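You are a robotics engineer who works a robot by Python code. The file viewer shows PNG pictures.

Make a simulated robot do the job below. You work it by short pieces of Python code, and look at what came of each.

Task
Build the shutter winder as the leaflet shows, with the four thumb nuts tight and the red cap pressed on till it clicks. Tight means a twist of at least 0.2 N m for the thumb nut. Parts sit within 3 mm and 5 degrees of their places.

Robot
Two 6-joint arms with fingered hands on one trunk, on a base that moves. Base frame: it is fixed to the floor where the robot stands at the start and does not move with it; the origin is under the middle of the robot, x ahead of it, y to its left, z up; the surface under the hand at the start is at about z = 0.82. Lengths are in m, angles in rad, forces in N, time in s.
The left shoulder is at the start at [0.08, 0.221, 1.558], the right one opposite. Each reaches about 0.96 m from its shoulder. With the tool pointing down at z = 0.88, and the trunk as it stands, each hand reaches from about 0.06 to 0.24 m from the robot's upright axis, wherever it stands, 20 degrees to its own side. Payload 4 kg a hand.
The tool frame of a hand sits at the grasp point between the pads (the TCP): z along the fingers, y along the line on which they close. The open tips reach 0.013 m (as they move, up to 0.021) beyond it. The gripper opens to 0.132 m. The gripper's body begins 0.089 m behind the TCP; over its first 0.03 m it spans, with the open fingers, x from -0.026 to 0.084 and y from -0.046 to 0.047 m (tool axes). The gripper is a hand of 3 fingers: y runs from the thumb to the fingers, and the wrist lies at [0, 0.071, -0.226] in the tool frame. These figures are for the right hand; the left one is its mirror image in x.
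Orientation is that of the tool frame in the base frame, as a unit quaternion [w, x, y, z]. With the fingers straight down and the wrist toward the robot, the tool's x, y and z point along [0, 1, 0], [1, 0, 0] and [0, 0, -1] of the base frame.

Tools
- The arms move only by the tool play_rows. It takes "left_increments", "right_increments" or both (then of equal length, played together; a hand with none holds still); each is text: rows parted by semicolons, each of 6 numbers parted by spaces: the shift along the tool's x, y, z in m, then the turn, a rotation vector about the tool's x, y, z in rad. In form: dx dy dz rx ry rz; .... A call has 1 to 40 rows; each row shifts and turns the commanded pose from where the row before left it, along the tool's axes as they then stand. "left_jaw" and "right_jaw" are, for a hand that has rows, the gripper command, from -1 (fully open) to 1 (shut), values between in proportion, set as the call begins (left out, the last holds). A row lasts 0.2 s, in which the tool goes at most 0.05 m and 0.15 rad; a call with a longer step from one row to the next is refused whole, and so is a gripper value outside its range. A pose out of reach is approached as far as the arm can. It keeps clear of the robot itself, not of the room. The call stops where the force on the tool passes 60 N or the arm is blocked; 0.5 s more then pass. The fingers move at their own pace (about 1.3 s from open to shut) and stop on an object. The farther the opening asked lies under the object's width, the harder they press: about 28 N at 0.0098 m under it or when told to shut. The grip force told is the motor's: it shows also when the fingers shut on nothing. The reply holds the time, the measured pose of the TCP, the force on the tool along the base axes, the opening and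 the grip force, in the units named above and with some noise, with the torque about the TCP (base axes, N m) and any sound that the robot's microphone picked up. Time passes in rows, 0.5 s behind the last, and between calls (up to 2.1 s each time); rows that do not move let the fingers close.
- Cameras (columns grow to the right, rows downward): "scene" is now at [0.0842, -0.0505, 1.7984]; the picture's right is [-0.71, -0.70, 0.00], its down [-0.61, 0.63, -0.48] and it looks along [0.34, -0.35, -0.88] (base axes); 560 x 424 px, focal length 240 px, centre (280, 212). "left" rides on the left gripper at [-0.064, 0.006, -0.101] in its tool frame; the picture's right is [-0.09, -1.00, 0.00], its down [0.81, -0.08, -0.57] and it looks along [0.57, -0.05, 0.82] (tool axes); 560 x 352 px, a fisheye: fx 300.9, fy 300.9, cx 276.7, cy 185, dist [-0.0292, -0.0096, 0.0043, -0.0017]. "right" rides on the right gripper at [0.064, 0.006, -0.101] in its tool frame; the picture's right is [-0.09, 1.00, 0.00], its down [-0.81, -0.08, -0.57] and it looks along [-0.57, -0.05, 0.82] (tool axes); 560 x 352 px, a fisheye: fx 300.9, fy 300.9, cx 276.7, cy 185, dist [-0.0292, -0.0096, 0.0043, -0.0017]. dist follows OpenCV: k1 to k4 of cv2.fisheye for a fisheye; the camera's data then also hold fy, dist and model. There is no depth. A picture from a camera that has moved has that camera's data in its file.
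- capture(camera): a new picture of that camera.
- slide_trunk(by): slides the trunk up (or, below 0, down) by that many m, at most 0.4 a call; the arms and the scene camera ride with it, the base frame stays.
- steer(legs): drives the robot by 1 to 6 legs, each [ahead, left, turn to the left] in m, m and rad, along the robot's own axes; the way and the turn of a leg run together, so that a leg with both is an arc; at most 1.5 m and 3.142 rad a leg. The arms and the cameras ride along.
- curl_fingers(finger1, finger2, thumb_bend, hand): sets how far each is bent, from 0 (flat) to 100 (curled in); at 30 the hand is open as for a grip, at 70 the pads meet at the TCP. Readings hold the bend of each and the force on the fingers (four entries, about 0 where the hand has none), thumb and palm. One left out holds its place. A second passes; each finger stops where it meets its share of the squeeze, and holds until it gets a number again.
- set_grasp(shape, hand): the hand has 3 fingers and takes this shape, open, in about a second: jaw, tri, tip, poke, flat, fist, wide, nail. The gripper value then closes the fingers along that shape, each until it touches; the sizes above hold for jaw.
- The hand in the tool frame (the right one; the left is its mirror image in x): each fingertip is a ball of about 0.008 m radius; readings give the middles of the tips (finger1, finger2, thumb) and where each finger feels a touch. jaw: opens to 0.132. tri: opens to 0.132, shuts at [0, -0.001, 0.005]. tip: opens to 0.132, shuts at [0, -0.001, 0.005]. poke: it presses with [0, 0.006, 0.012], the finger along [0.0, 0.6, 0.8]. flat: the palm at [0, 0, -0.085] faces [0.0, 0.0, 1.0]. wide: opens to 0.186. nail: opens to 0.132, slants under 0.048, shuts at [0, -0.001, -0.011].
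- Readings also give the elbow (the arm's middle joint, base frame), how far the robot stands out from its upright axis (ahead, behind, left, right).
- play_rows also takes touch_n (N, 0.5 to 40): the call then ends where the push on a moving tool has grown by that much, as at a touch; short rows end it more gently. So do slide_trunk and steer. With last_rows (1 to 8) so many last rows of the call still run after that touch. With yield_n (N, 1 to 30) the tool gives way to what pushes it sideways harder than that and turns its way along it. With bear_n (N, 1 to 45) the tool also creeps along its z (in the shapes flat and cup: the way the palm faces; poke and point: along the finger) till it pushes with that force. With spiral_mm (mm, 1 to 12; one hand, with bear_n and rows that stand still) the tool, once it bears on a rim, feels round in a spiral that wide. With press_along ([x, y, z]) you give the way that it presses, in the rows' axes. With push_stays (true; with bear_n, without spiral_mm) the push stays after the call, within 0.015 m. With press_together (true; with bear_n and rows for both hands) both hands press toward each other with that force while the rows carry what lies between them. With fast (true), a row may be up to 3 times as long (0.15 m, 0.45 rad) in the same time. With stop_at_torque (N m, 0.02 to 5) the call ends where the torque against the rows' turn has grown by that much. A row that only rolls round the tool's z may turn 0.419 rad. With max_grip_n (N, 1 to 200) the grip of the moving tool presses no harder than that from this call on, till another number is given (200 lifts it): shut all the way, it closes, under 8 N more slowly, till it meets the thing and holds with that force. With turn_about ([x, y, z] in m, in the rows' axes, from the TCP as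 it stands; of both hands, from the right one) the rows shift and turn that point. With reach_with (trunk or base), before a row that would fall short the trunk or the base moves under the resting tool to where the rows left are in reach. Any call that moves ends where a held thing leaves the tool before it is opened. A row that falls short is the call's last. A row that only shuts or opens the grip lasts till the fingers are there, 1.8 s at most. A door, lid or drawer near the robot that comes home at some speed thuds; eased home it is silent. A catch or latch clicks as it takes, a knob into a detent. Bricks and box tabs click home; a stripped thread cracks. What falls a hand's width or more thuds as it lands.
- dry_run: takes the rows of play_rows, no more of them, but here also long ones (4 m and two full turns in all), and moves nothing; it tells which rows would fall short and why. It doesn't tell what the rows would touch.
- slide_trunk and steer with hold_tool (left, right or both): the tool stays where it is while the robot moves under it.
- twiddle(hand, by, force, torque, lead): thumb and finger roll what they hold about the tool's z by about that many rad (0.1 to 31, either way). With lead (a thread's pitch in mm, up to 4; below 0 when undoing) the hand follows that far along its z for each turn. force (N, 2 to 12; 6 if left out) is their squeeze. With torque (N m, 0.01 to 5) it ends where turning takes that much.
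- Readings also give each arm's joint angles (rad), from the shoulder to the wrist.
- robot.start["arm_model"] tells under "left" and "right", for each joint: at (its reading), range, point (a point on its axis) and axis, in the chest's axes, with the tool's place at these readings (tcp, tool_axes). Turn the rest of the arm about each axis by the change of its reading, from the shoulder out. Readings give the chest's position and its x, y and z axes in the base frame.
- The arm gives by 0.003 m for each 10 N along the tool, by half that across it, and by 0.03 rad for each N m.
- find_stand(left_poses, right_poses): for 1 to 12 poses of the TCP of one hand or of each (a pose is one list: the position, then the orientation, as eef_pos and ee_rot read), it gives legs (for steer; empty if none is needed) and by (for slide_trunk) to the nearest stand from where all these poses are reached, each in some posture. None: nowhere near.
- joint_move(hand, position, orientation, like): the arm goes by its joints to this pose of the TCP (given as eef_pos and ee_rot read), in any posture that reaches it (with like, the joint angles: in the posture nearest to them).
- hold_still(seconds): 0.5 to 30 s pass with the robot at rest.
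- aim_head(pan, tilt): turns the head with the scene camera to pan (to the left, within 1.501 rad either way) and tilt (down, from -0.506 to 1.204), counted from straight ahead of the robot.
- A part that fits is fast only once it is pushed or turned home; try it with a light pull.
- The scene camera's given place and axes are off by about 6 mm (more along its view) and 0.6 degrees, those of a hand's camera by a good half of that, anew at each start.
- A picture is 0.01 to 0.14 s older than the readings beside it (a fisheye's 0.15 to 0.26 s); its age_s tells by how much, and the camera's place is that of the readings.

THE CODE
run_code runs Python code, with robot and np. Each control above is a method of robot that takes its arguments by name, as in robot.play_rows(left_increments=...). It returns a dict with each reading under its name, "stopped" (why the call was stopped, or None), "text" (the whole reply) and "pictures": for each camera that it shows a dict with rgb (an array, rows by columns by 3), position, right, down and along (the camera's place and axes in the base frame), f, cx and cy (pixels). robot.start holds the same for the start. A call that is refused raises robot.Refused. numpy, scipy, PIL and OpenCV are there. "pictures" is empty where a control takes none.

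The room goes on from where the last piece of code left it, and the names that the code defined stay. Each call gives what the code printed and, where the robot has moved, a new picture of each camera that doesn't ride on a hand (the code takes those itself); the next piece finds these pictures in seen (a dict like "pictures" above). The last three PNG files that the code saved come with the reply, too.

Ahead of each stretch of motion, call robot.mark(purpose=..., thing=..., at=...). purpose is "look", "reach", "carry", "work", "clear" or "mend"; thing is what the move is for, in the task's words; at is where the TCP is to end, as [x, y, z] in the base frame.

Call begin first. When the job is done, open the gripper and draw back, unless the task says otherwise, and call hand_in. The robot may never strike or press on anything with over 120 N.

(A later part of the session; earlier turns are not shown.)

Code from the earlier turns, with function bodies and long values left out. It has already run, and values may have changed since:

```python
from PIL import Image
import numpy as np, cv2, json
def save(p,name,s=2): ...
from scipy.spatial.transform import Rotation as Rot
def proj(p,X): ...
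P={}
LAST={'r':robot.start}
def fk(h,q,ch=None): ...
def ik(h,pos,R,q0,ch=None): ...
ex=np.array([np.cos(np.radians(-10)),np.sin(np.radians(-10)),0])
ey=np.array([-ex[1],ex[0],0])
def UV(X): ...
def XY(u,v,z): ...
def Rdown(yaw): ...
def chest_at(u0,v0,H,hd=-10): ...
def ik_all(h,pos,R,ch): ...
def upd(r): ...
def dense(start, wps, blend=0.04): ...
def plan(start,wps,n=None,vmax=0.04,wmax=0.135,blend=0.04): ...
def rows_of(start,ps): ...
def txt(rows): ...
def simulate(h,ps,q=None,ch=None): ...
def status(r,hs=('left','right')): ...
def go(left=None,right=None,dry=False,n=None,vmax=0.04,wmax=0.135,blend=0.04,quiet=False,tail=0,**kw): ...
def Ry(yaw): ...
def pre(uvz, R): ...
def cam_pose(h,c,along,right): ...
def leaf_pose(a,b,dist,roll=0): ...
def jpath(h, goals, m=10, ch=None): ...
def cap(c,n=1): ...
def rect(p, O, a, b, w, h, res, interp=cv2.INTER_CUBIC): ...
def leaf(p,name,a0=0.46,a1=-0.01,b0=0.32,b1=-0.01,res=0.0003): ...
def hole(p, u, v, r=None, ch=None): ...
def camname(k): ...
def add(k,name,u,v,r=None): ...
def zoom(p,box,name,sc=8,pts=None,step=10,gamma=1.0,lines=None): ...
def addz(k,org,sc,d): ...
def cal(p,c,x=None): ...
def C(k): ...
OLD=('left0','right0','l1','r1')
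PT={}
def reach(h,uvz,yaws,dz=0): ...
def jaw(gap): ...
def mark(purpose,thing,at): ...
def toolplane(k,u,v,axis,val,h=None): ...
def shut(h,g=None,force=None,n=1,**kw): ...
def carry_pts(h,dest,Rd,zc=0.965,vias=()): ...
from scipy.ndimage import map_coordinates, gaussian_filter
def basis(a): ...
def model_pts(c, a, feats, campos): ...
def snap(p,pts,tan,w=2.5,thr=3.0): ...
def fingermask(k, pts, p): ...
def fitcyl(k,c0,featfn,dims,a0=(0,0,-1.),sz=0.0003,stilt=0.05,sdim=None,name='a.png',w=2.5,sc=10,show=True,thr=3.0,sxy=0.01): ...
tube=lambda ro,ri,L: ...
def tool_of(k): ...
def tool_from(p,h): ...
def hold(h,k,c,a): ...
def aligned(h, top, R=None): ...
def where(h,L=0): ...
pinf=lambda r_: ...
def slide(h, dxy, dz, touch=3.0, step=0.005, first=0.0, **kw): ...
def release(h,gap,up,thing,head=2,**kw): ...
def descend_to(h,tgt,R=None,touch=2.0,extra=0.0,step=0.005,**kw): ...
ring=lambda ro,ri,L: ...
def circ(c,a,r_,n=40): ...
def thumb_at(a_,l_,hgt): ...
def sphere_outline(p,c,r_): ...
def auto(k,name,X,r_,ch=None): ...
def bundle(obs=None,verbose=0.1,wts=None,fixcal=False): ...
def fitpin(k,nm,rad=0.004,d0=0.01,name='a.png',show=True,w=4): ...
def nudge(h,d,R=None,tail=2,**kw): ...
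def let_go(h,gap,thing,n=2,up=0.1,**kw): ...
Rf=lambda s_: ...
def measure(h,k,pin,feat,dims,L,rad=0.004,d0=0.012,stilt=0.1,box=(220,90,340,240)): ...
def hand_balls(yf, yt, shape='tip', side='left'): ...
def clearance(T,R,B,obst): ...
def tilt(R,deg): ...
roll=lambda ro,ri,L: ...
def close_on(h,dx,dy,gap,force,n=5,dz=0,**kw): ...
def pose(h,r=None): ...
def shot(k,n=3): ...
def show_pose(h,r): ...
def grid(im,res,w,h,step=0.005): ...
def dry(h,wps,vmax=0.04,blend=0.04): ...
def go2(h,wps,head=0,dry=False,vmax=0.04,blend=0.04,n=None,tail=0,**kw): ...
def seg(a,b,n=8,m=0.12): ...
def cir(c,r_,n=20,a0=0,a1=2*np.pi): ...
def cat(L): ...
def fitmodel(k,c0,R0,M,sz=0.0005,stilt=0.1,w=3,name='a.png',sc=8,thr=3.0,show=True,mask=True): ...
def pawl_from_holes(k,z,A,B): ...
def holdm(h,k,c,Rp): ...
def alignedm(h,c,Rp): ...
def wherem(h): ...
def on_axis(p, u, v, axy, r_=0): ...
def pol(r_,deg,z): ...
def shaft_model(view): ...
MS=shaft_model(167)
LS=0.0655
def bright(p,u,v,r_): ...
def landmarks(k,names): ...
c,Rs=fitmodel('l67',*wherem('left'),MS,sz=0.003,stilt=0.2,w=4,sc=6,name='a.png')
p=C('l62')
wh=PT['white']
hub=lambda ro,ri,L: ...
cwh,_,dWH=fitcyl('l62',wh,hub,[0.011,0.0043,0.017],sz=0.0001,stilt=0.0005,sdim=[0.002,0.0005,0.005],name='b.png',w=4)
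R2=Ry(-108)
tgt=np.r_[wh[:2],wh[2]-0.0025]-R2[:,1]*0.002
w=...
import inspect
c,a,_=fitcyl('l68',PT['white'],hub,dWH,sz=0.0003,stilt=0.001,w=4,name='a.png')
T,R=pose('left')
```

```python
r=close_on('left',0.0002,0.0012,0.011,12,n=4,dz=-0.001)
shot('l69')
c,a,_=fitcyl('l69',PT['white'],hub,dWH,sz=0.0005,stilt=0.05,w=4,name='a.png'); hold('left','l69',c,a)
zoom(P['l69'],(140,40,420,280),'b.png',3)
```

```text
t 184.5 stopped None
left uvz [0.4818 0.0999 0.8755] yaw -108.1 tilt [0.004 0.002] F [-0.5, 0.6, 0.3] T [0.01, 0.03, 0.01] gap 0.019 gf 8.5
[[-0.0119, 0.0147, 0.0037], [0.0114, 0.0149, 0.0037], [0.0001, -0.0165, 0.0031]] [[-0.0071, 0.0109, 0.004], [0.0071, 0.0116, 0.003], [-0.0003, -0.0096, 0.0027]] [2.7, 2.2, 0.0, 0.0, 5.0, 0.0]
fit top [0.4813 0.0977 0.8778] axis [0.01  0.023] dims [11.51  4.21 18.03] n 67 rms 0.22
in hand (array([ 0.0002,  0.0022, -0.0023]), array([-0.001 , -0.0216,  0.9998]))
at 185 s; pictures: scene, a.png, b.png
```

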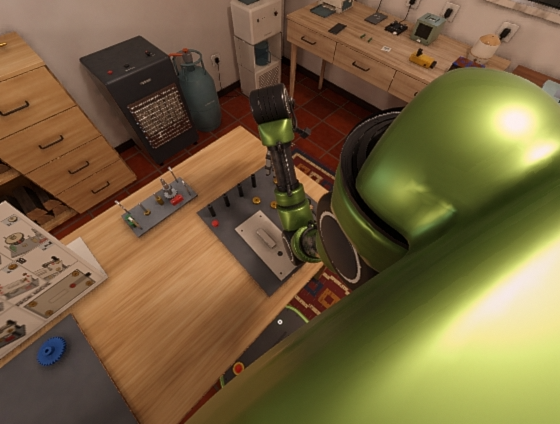

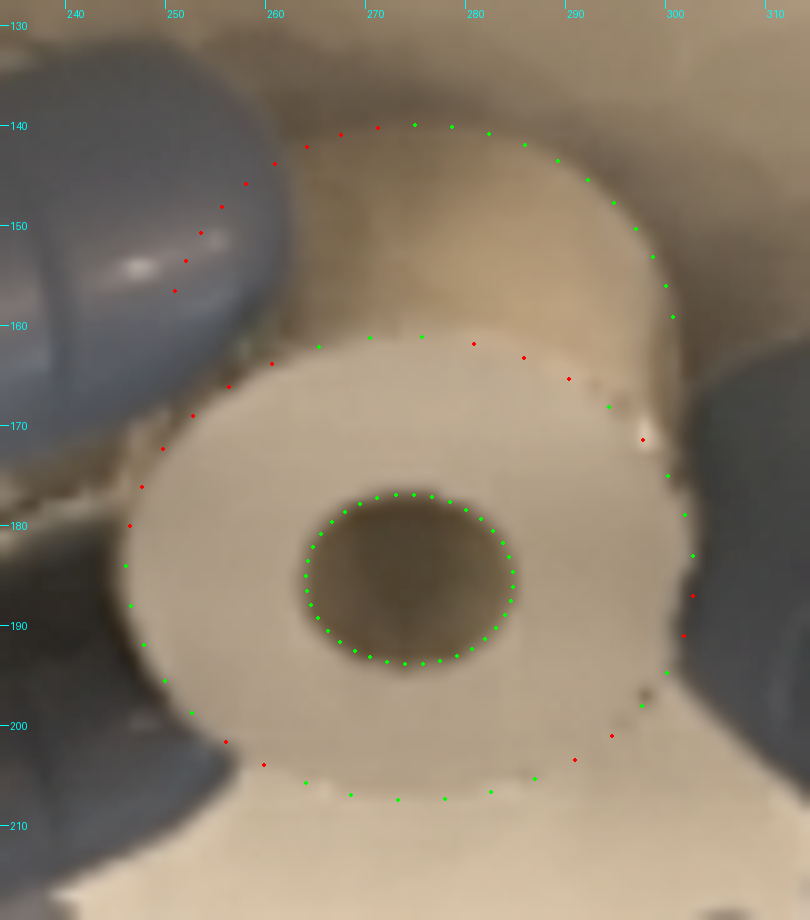

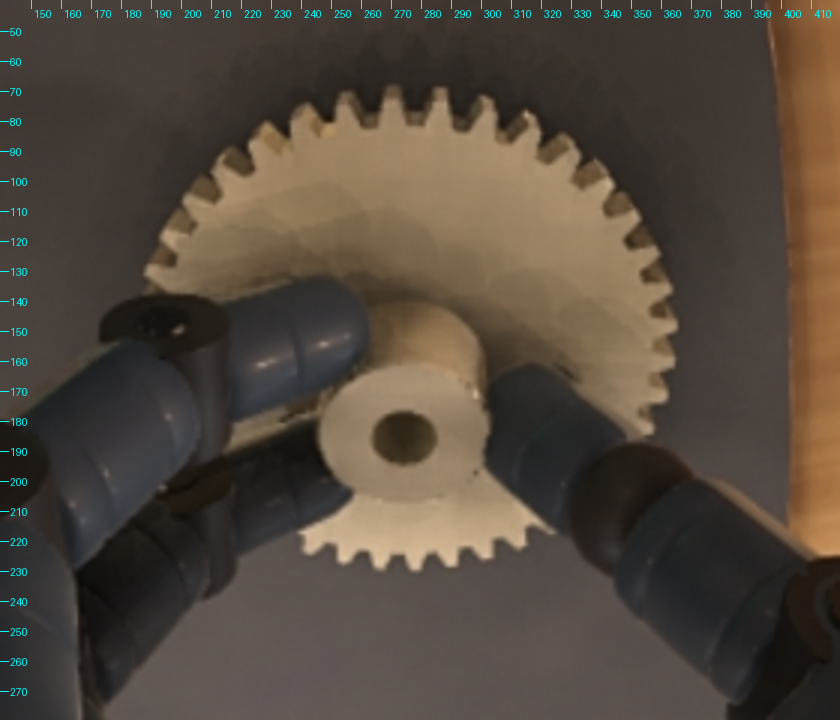

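```python
print({k:np.round(UV(v),4).tolist() for k,v in PT.items()})
```

```text
{'blue': [0.6374, -0.0952, 0.8576], 'bush': [0.667, -0.1507, 0.8611], 'cA': [0.5446, -0.7408, 0.8346], 'cB': [0.5502, -0.6619, 0.8346], 'cFL': [0.8844, -0.4143, 0.8313], 'cFR': [0.8799, -0.6459, 0.8312], 'cNL': [0.7746, -0.4113, 0.8311], 'cNR': [0.771, -0.6444, 0.8312], 'gF_b': [0.8423, -0.4302, 0.8314], 'gF_t': [0.8423, -0.4303, 0.8545], 'gN_b': [0.8182, -0.4296, 0.8314], 'gN_t': [0.8182, -0.4296, 0.8545], 'green1': [0.63, -0.0333, 0.8493], 'green2': [0.4367, -0.0355, 0.8493], 'n1': [0.5481, -0.891, 0.8466], 'n2': [0.6047, -0.8838, 0.8466], 'n3': [0.5407, -0.8035, 0.8466], 'n4': [0.5967, -0.7731, 0.8466], 'pL_b': [0.829, -0.4821, 0.8313], 'pL_t': [0.829, -0.4821, 0.8913], 'pM_b': [0.8281, -0.536, 0.8313], 'pM_t': [0.8281, -0.5361, 0.8929], 'pR_b': [0.8272, -0.5801, 0.8313], 'pR_t': [0.8272, -0.5801, 0.8762], 'qL_b': [0.7936, -0.5674, 0.8312], 'qL_t': [0.7935, -0.5674, 0.8475], 'qR_b': [0.7931, -0.5914, 0.8313], 'qR_t': [0.793, -0.5914, 0.8474], 'sFL_b': [0.8705, -0.4374, 0.8314], 'sFL_t': [0.8705, -0.4374, 0.9111], 'sFR_b': [0.8665, -0.6276, 0.8315], 'sFR_t': [0.8664, -0.6276, 0.9111], 'sNL_b': [0.7901, -0.4359, 0.8312], 'sNL_t': [0.7901, -0.4359, 0.9112], 'sNR_b': [0.7866, -0.6261, 0.8313], 'sNR_t': [0.7866, -0.6261, 0.9112], 'w1': [0.607, -0.006, 0.8365], 'w2': [0.5495, -0.0013, 0.8358], 'white': [0.4812, 0.098, 0.8777], 'w1b': [0.6057, -0.006, 0.8358], 'shaft': [0.4885, -0.0278, 0.9206], 'pawlA': [0.4022, -0.0314, 0.8464], 'pawlB': [0.3793, -0.0241, 0.8464]}
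at 185 s; pictures: none, as the robot has not moved
```

```python
T,R=pose('left')
wps=[(T+[0,0,0.05],R),(XY(0.55,-0.08,0.975),Ry(-120)),(XY(0.68,-0.30,0.985),Ry(-140)),(XY(0.80,-0.45,0.985),Ry(-162)),(XY(0.829,-0.4821,0.975),Ry(-165))]
dry('left',wps)
```

```text
21 maxerr 0.0000 minmargin 0.02(end 0.47) elbow zmin 0.931 qend [-0.47  0.77  0.    1.32 -0.46 -1.54 -2.52] 
   every row is in reach
at 185 s; pictures: scene
```

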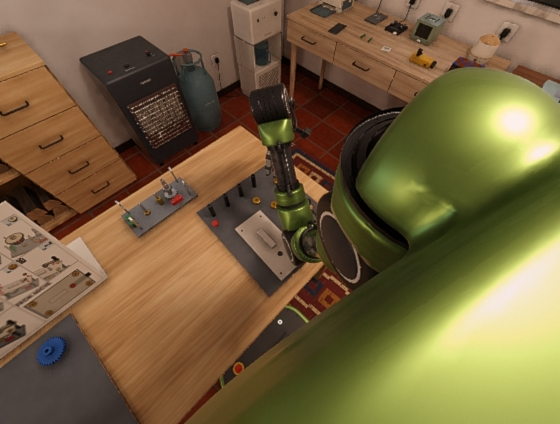

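```python
T,R=pose('left')
for y0,y1,y2,y3 in [(-108,-115,-130,-158),(-108,-112,-135,-160),(-108,-120,-130,-155),(-108,-125,-145,-162),(-108,-110,-122,-150)]:
    wps=[(T+[0,0,0.05],R),(XY(0.55,-0.08,0.975),Ry(y1)),(XY(0.68,-0.30,0.985),Ry(y2)),(XY(0.80,-0.45,0.985),Ry(y3)),(XY(0.829,-0.4821,0.975),Ry(-165))]
    ps=plan(pose('left'),wps,None,0.04,0.135,0.04); print(y1,y2,y3,len(ps),simulate('left',ps))
for uv in [(0.5,0.03,0.96),(0.55,-0.08,0.975),(0.62,-0.2,0.98),(0.68,-0.3,0.985),(0.75,-0.39,0.985),(0.829,-0.482,0.975),(0.829,-0.482,0.89)]:
    print(uv,reach('left',uv,[-100,-110,-120,-130,-140,-150,-165]))
```

```text
-115 -130 -158 21 maxerr 0.0066 minmargin 0.00(end 0.47) elbow zmin 0.931 qend [-0.47  0.77  0.    1.32 -0.46 -1.54 -2.52]
-112 -135 -160 21 maxerr 0.0049 minmargin 0.00(end 0.47) elbow zmin 0.931 qend [-0.47  0.77  0.    1.32 -0.46 -1.54 -2.52]
-120 -130 -155 21 maxerr 0.0040 minmargin 0.00(end 0.47) elbow zmin 0.931 qend [-0.47  0.77  0.    1.32 -0.46 -1.54 -2.52]
-125 -145 -162 21 maxerr 0.0000 minmargin 0.04(end 0.47) elbow zmin 0.931 qend [-0.47  0.77  0.    1.32 -0.46 -1.54 -2.52]
-110 -122 -150 21 maxerr 0.0190 minmargin 0.00(end 0.47) elbow zmin 0.931 qend [-0.47  0.77  0.    1.32 -0.46 -1.54 -2.52]
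(0.5, 0.03, 0.96) -100:0.10(el2.38 j7 -2.7) -110:0.14(el2.40 j7 -2.8) -120:0.08(el2.42 j7 -2.9) -130: --  -140: --  -150:0.03(el2.42 j7 3.0) -165:0.14(el2.40 j7 2.8)
(0.55, -0.08, 0.975) -100: --  -110: --  -120:0.04(el2.45 j7 -2.7) -130:0.09(el2.47 j7 -2.8) -140:0.05(el2.49 j7 -3.0) -150: --  -165: -- 
(0.62, -0.2, 0.98) -100: --  -110: --  -120: --  -130:0.01(el2.30 j7 -2.6) -140:0.06(el2.33 j7 -2.7) -150:0.10(el2.35 j7 -2.8) -165: -- 
(0.68, -0.3, 0.985) -100: --  -110: --  -120: --  -130:0.00(el2.04 j7 -2.4) -140:0.06(el2.08 j7 -2.5) -150:0.11(el2.11 j7 -2.7) -165:0.16(el2.15 j7 -2.8)
(0.75, -0.39, 0.985) -100: --  -110: --  -120: --  -130:0.06(el1.67 j7 -2.2) -140:0.13(el1.72 j7 -2.4) -150:0.20(el1.76 j7 -2.5) -165:0.27(el1.81 j7 -2.7)
(0.829, -0.482, 0.975) -100:0.00(el0.84 j7 -1.5) -110:0.08(el0.94 j7 -1.7) -120:0.15(el1.03 j7 -1.8) -130:0.23(el1.11 j7 -2.0) -140:0.31(el1.18 j7 -2.1) -150:0.38(el1.25 j7 -2.3) -165:0.46(el1.32 j7 -2.5)
(0.829, -0.482, 0.89) -100:0.17(el0.66 j7 -1.4) -110:0.23(el0.78 j7 -1.5) -120:0.30(el0.89 j7 -1.7) -130:0.38(el0.98 j7 -1.9) -140:0.46(el1.06 j7 -2.0) -150:0.54(el1.13 j7 -2.2) -165:0.56(el1.21 j7 -2.4)
at 185 s; pictures: none, as the robot has not moved
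```

```python
T,R=pose('left')
HW=0.0512
Tt,Rt=aligned('left',PT['pL_t']+[0,0,HW+0.008],Ry(-165))
wps=[(T+[0,0,0.05],R),(XY(0.55,-0.08,0.975),Ry(-132)),(XY(0.68,-0.30,0.985),Ry(-152)),(XY(0.80,-0.447,0.987),Ry(-164)),(np.r_[Tt[:2],0.982],Rt),(Tt,Rt)]
dry('left',wps,vmax=0.035,blend=0.03)
mark('carry','white gear drum',Tt)
r=go2('left',wps,vmax=0.035,blend=0.03,tail=3,left_jaw=jaw(0.007),max_grip_n=13)
print(r['left_fingertips'],r['left_finger forces'])
shot('l70'); zoom(P['l70'],(0,0,560,352),'b.png',2)
```

```text
24 maxerr 0.0000 minmargin 0.07(end 0.50) elbow zmin 0.930 qend [-0.46  0.75  0.    1.27 -0.44 -1.5  -2.5 ] 
   every row is in reach
t 190.0 stopped None
left uvz [ 0.8321 -0.4814  0.9473] yaw -164.9 tilt [-0.015 -0.009] F [0.1, -0.3, -1.0] T [-0.02, -0.02, -0.02] gap 0.0157 gf 13.3
  err mm [ 1.2 -0.1 -0.9] maxerr 0.0000 minmargin 0.07(end 0.50) elbow zmin 0.930 qend [-0.46  0.75  0.    1.27 -0.44 -1.5  -2.5 ]
[[-0.0114, 0.0142, 0.0052], [0.0118, 0.014, 0.0041], [0.0002, -0.0147, 0.0029]] [5.6, 4.5, 0.0, 0.0, 9.7, 0.0]
at 190 s; pictures: scene, b.png
```

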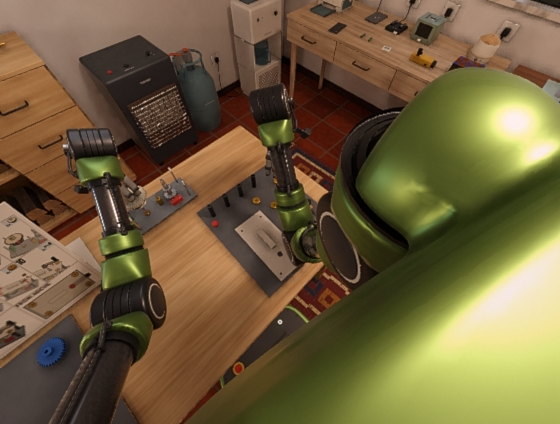

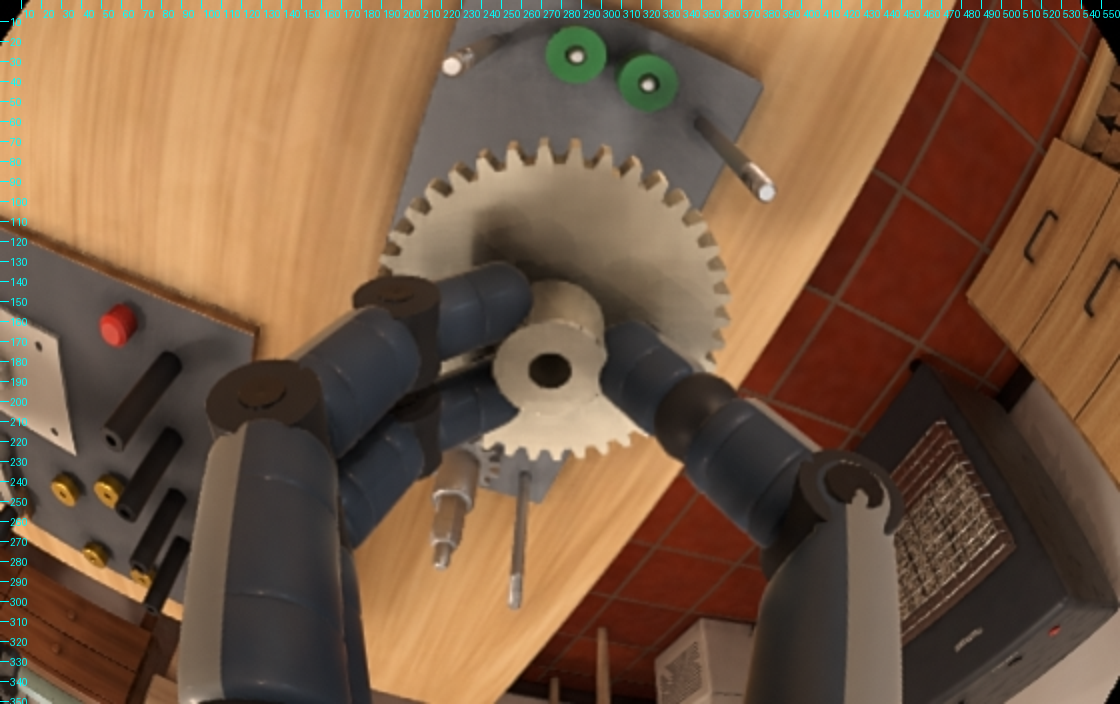

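```python
d=landmarks('l70',[('sNL_t',6),('sFL_t',6),('gN_t',4),('gF_t',4)])
c0,a0=where('left'); c,a,_=fitcyl('l70',c0,hub,dWH,a0=a0,sz=0.0007,stilt=0.1,w=3,name='a.png')
zoom(P['l70'],(170,50,380,250),'b.png',5)
```

```text
  sNL_t [-1.2 -1.1]  sFL_t [-1.  -0.6]  gN_t [-1. -1.]  gF_t [-0.9 -0.6]
fit top [ 0.8301 -0.4819  0.9497] axis [0.005 0.004] dims [11.51  4.21 18.03] n 64 rms 0.14
at 190 s; pictures: a.png, b.png
```

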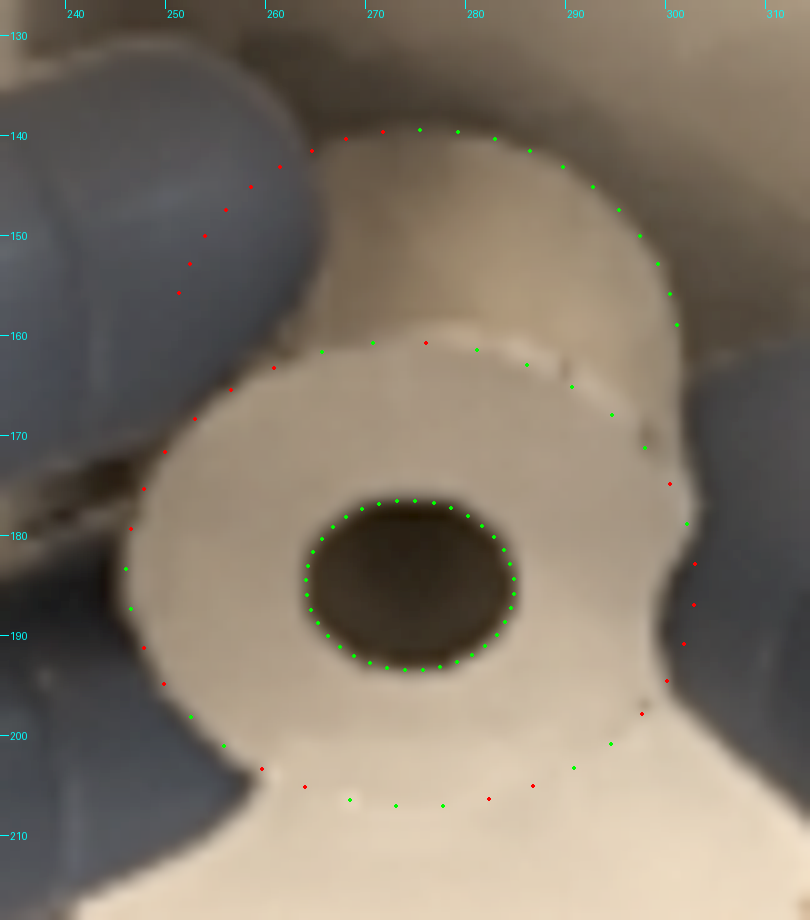

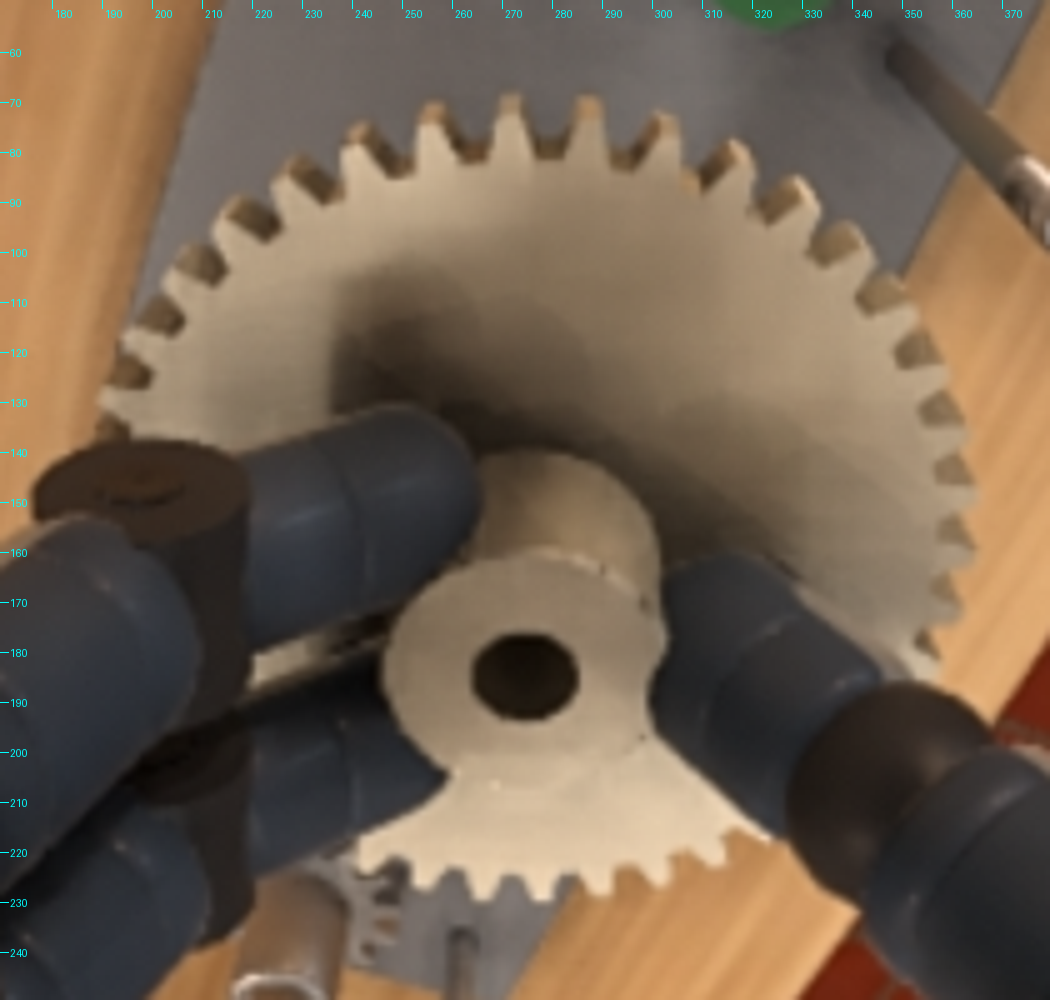

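```python
def gearM(N,rt,rr,wt,wr,zt,ro,ri):
    L=[cir((0,0,0),ri,30),cir((0,0,0),ro,24)]
    for i in range(N):
        Q=Rot.from_euler('z',2*np.pi*i/N).as_matrix()
        h_=np.pi/N
        for a_,b_,n_ in (((rr,-wr,zt),(rt,-wt,zt),2),((rr,wr,zt),(rt,wt,zt),2),((rt,-wt,zt),(rt,wt,zt),1)):
            p_,t_=seg(a_,b_,n_,0.3 if n_>1 else 0.5); L.append((p_@Q.T,t_@Q.T))
        L.append(cir((0,0,zt),rr,1,2*np.pi*i/N+h_,2*np.pi*i/N+h_+0.1))
    return cat(L)
def phase(k,c,N,rm,zt,Rp=np.eye(3)):
    p=C(k); t=np.linspace(0,2*np.pi,720,endpoint=False); pts=c+(np.stack([rm*np.cos(t),rm*np.sin(t),0*t+zt],1))@Rp.T; uv=proj(p,pts)
    g=map_coordinates(p['rgb'].astype(float).mean(2),[uv[:,1],uv[:,0]],order=1); ok=~fingermask(k,pts,p); g=g-gaussian_filter(g,720/N,mode='wrap')
    z=(g*np.exp(1j*N*t))[ok].sum(); return np.angle(z)/N
MW=gearM(40,0.042,0.0376,0.0006,0.0021,-0.018,0.0115,0.0042)
c68=XY(0.4804,0.0974,0.8777); ph=phase('l68',c68,40,0.040,-0.018)
cw0,Rw0=fitmodel('l68',c68,Rot.from_euler('z',ph).as_matrix(),MW,sz=0.0003,stilt=0.1,w=2,name='a.png',sc=5)
ph=phase('l70',c,40,0.040,-0.018)
cw,Rw=fitmodel('l70',c,Rot.from_euler('z',ph).as_matrix(),MW,sz=0.0007,stilt=0.1,w=2,name='b.png',sc=5)
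```

```text
fit [0.4802 0.0974 0.8779] heading 7.8 up [-0.005  0.   ] n 201 res 0.25
fit [ 0.83   -0.4817  0.9501] heading 13.1 up [0.011 0.017] n 183 res 0.15
at 190 s; pictures: a.png, b.png
```

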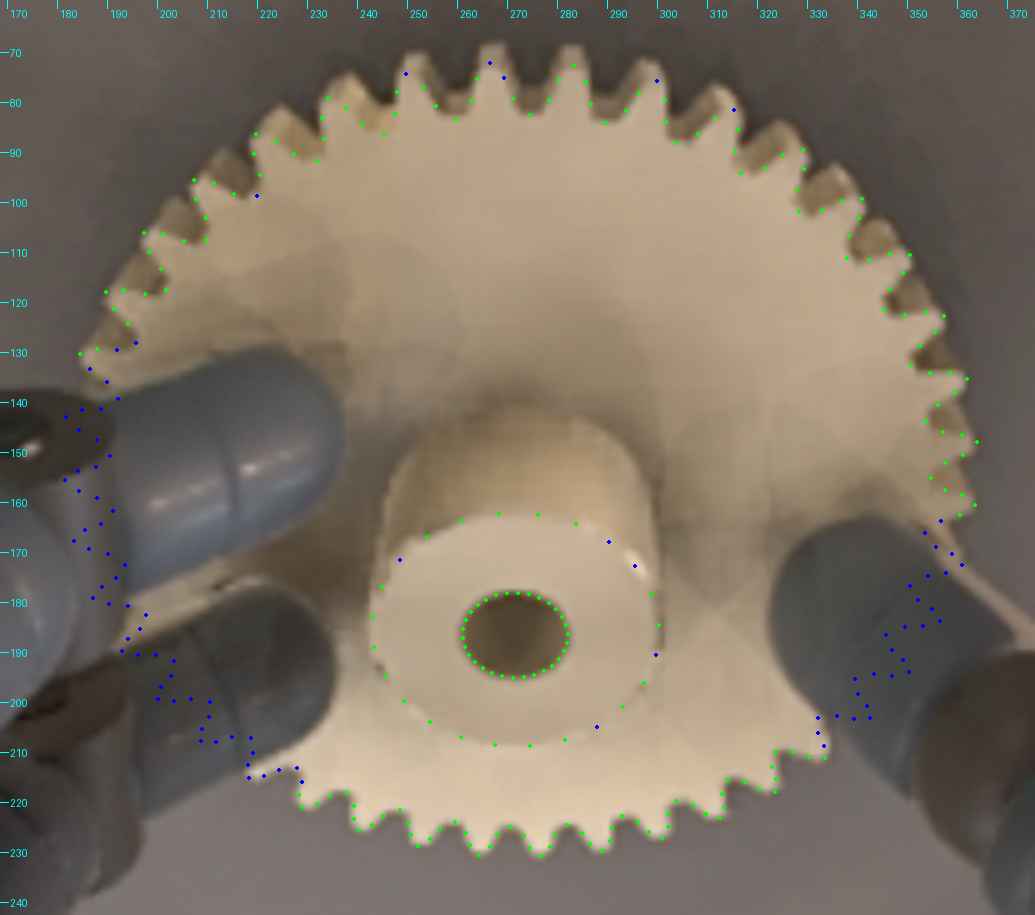

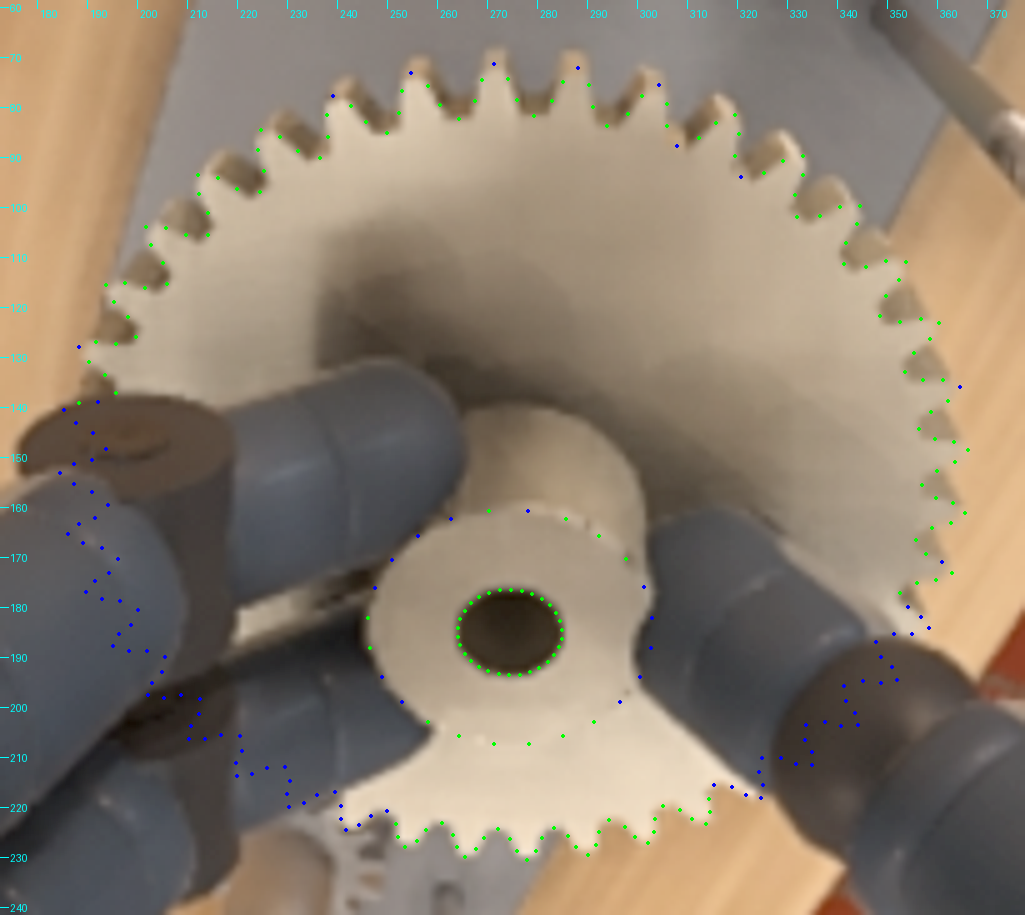

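```python
hold('left','l70',cw,-Rw[:,2])
tgt=PT['pL_t']+np.r_[d[:2],0]
Tt,Rt=aligned('left',tgt+[0,0,HW+0.004])
mark('carry','white gear drum',np.r_[Tt[:2],0.892])
r=nudge('left',Tt-pose('left')[0],Rt,tail=3)
shot('l71'); d=landmarks('l71',[('sNL_t',6),('sFL_t',6),('gN_t',4),('gF_t',4)])
c0,a0=where('left'); ph=phase('l71',c0,40,0.040,-0.018)
cw,Rw=fitmodel('l71',c0,Rot.from_euler('z',ph).as_matrix(),MW,sz=0.0007,stilt=0.1,w=2,name='b.png',sc=5,show=False)
e=PT['pL_t']+d-(cw-HW*Rw[:,2]); print('pin-bottom',np.round(UV(e)*1000,1))
```

```text
in hand (array([-0.0003,  0.0022, -0.0027]), array([ 0.0116, -0.0066,  0.9999]))
t 190.9 None asked [-2.  -1.2 -3.5] moved [-2.  -1.6 -2.3] F [0.1, -0.3, -1.5]
  sNL_t [-1.2 -1.4]  sFL_t [-0.7 -1. ]  gN_t [-0.8 -1.3]  gF_t [-0.6 -0.9]
fit [ 0.828  -0.4832  0.9478] heading 13.1 up [0.003 0.002] n 176 res 0.15
pin-bottom [ 0.3  0.1 -5.3]
at 191 s; pictures: scene
```

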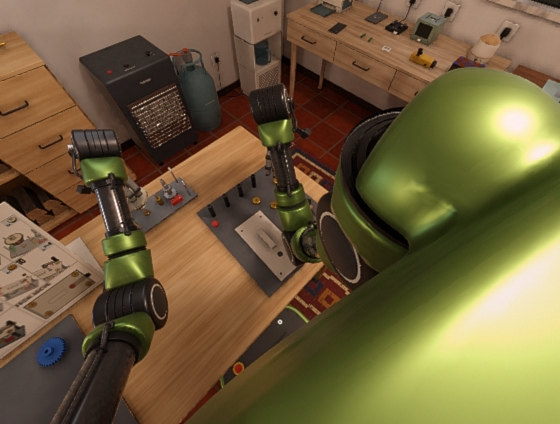

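```python
r=slide('left',None,0.054,touch=4.5,step=0.005)
print(r['left_finger forces'])
shot('l72'); zoom(P['l72'],(120,0,440,320),'b.png',3)
c0,a0=where('left'); ph=phase('l72',c0,40,0.040,-0.018)
cw,Rw=fitmodel('l72',c0,Rot.from_euler('z',ph).as_matrix(),MW,sz=0.001,stilt=0.1,w=2,name='a.png',sc=5,show=False)
```

```text
t 193.7 stopped None
left uvz [ 0.831  -0.4821  0.8926] yaw -165.1 tilt [-0.015  0.01 ] F [-1.4, 2.7, 0.2] T [0.01, 0.04, 0.0] gap 0.0157 gf 13.3
moved [  0.8633   0.863  -52.4   ]
[7.3, 5.0, 0.1, 0.0, 9.5, 0.0]
fit [ 0.8285 -0.4823  0.8956] heading 13.2 up [ 0.001 -0.005] n 179 res 0.16
at 194 s; pictures: scene, b.png
```

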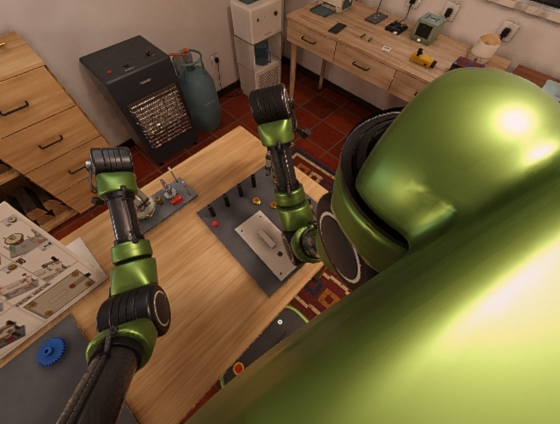

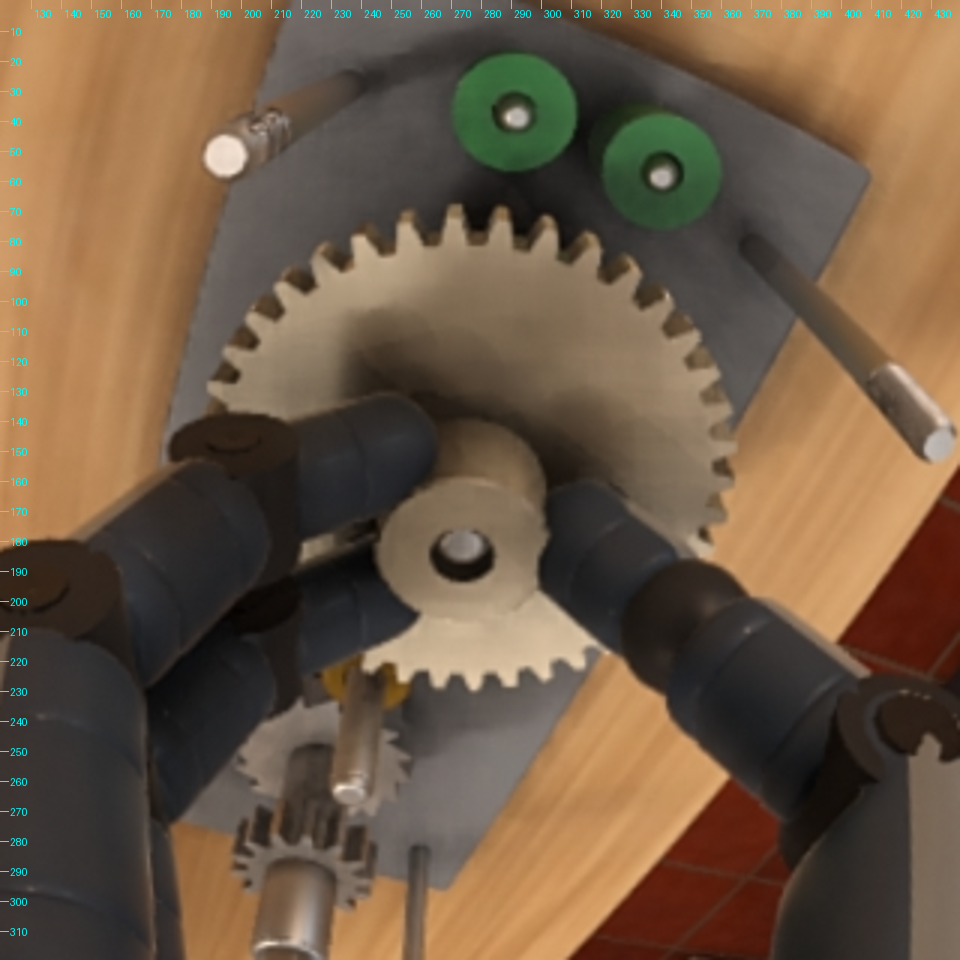

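```python
r=let_go('left',0.036,'white gear drum',n=2)
shot('l73'); zoom(P['l73'],(160,60,400,340),'b.png',4)
c0=np.r_[cw[:2],0.8925]; ph=phase('l73',c0,40,0.040,-0.018)
cw,Rw=fitmodel('l73',c0,Rot.from_euler('z',ph).as_matrix(),MW,sz=0.003,stilt=0.1,w=2.5,name='a.png',sc=5)
```

```text
released 195.0 0.0376 [0.0, 0.0, 0.1, 0.0, 0.0, 0.0]
fit [ 0.829  -0.4807  0.892 ] heading 9.9 up [0.002 0.002] n 190 res 0.15
at 195 s; pictures: scene, b.png, a.png
```

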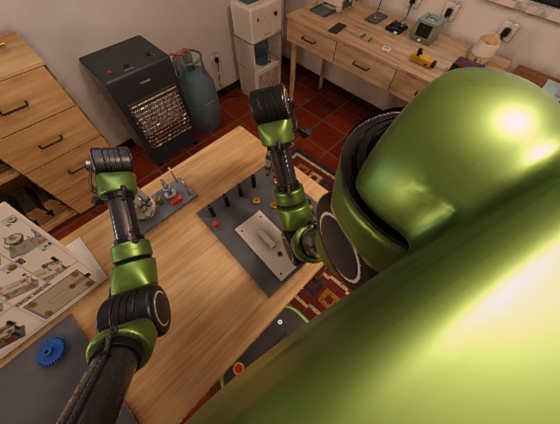

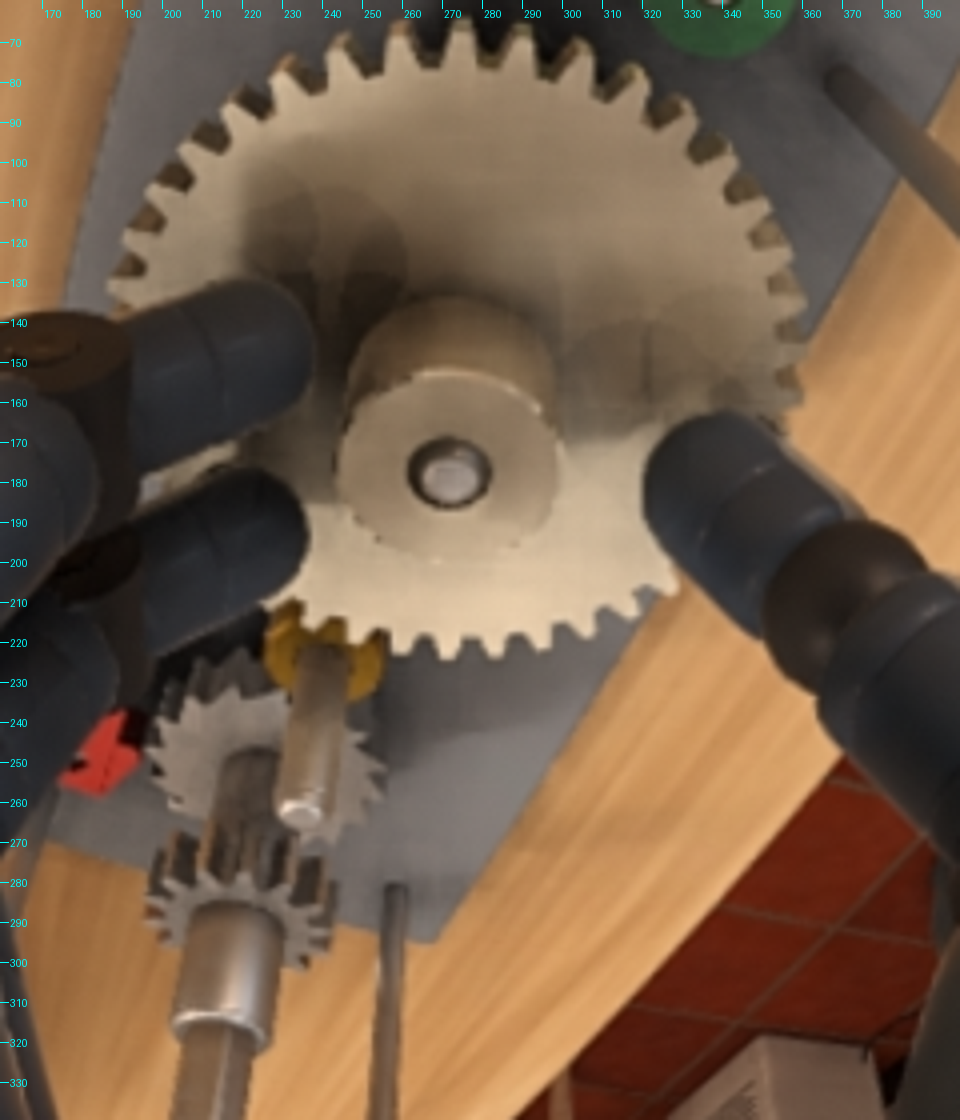

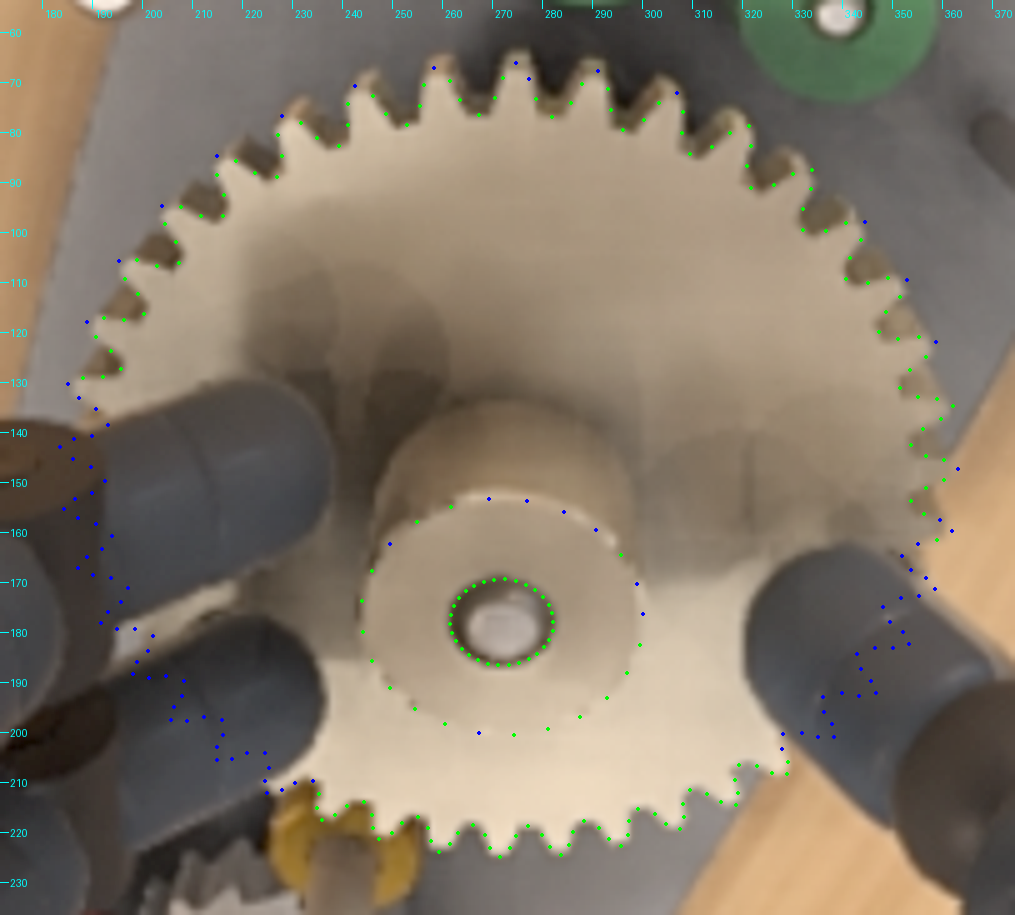

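```python
out=[]
for k in P:
    if k[0]!='l' or k in OLD: continue
    try: p=C(k)
    except Exception: continue
    X=PT['blue']; v=X-p['position']; dist=np.linalg.norm(v)
    if v@np.array(p['along'])<=0: continue
    u_,v_=proj(p,X)[0]
    if 20<u_<540 and 20<v_<330: out.append((round(dist,3),k,int(u_),int(v_),round(np.degrees(np.arcsin(-v[2]/dist)))))
print(sorted(out))
```

```text
[(np.float64(0.108), 'l5', 374, 55, 70), (np.float64(0.109), 'l6', 375, 56, 69), (np.float64(0.142), 'l43', 154, 242, 39), (np.float64(0.143), 'l42', 155, 244, 39), (np.float64(0.155), 'l23', 183, 202, 32), (np.float64(0.16), 'l22', 199, 156, 40), (np.float64(0.164), 'l4', 348, 40, 75), (np.float64(0.167), 'l19', 127, 161, 49), (np.float64(0.167), 'l20', 128, 160, 49), (np.float64(0.167), 'l21', 128, 160, 49), (np.float64(0.167), 'l27', 141, 317, 24), (np.float64(0.167), 'l28', 141, 320, 24), (np.float64(0.168), 'l26', 143, 310, 26), (np.float64(0.176), 'l24', 178, 240, 27), (np.float64(0.177), 'l29', 151, 289, 30), (np.float64(0.188), 'l25', 162, 259, 36), (np.float64(0.237), 'l13', 55, 194, 35), (np.float64(0.237), 'l14', 55, 193, 35), (np.float64(0.255), 'l17', 115, 148, 49), (np.float64(0.255), 'l18', 116, 147, 50), (np.float64(0.268), 'l62', 223, 310, 30), (np.float64(0.279), 'l63', 222, 290, 33), (np.float64(0.33), 'l68', 125, 329, 21), (np.float64(0.33), 'l69', 126, 328, 21)]
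at 195 s; pictures: none, as the robot has not moved
```

```python
ims=[]
for k in ['l6','l43','l23','l27','l24','l22']:
    p=C(k); u_,v_=proj(p,PT['blue']-[0,0,0.015])[0]; s=int(0.04/np.linalg.norm(PT['blue']-p['position'])*300)
    im=Image.fromarray((255*(p['rgb']/255.)**0.55).astype(np.uint8)).crop((int(u_-s),int(v_-s),int(u_+s),int(v_+s))).resize((450,450),Image.BICUBIC); ims.append(im)
W=Image.new('RGB',(1350,900))
for i,im in enumerate(ims): W.paste(im,(i%3*450,i//3*450))
W.save('a.png')
```

```text
at 195 s; pictures: a.png
```

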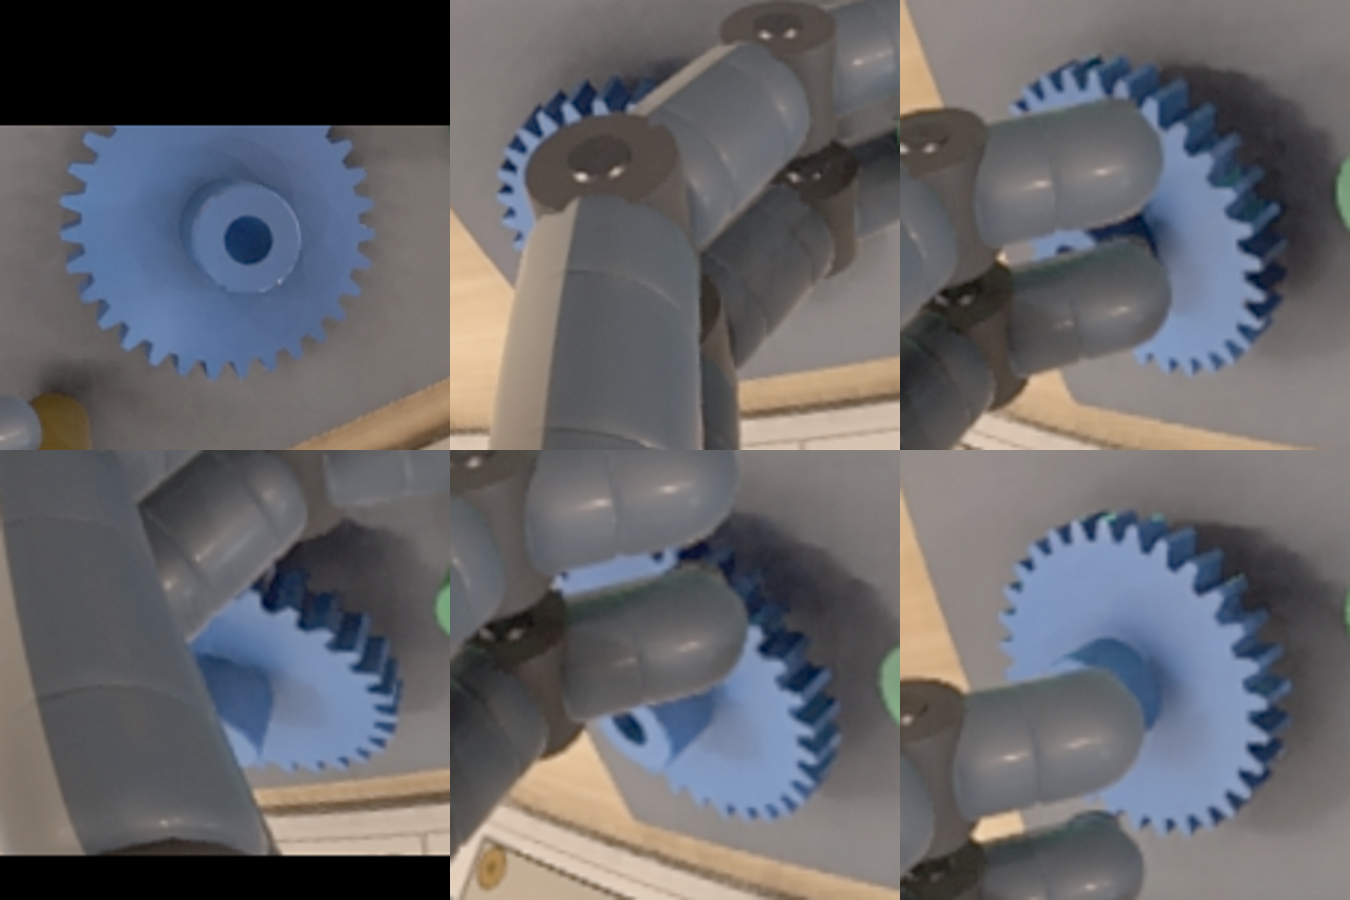

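```python
for zt in (-0.011,-0.012,-0.013,-0.014,-0.015):
    MB=gearM(30,0.032,0.0276,0.0006,0.0021,zt,0.0098,0.0042)
    for k in ('l6','l22'):
        ph=phase(k,PT['blue'],30,0.030,zt); print(zt,k,end=' ')
        cb,Rb=fitmodel(k,PT['blue'],Rot.from_euler('z',ph).as_matrix(),MB,sz=0.002,stilt=0.001,w=2.5,name='a.png' if k=='l6' else 'b.png',sc=6,show=zt==-0.013)
c,a,dB=fitcyl('l6',PT['blue'],hub,[0.01,0.0042,0.013],sz=0.0003,stilt=0.001,sdim=[0.002,0.0005,0.003],w=3,name='c.png')
```

```text
-0.011 l6 fit [ 0.6368 -0.0956  0.8578] heading 8.6 up [0. 0.] n 168 res 0.2
-0.011 l22 fit [ 0.6371 -0.0932  0.8586] heading 8.4 up [-0. -0.] n 119 res 0.17
-0.012 l6 fit [ 0.6368 -0.0956  0.8585] heading 8.6 up [-0. -0.] n 177 res 0.21
-0.012 l22 fit [ 0.6371 -0.0933  0.8595] heading 8.4 up [-0. -0.] n 119 res 0.18
-0.013 l6 fit [ 0.6369 -0.0956  0.8589] heading 8.7 up [-0. -0.] n 176 res 0.34
-0.013 l22 fit [ 0.6371 -0.0935  0.8603] heading 8.4 up [-0. -0.] n 120 res 0.2
-0.014 l6 fit [ 0.6369 -0.0955  0.8602] heading 8.6 up [-0. -0.] n 150 res 0.24
-0.014 l22 fit [ 0.6372 -0.0919  0.8597] heading 14.6 up [-0.  0.] n 75 res 0.43
-0.015 l6 fit [ 0.6368 -0.0955  0.8583] heading 9.8 up [-0. -0.] n 111 res 0.41
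-0.015 l22 fit [ 0.636  -0.0945  0.8589] heading 14.5 up [0. 0.] n 65 res 0.43
fit top [ 0.637  -0.0954  0.8576] axis [ 0. -0.] dims [ 9.96  4.32 11.14] n 85 rms 0.16
at 195 s; pictures: a.png, b.png, c.png
```

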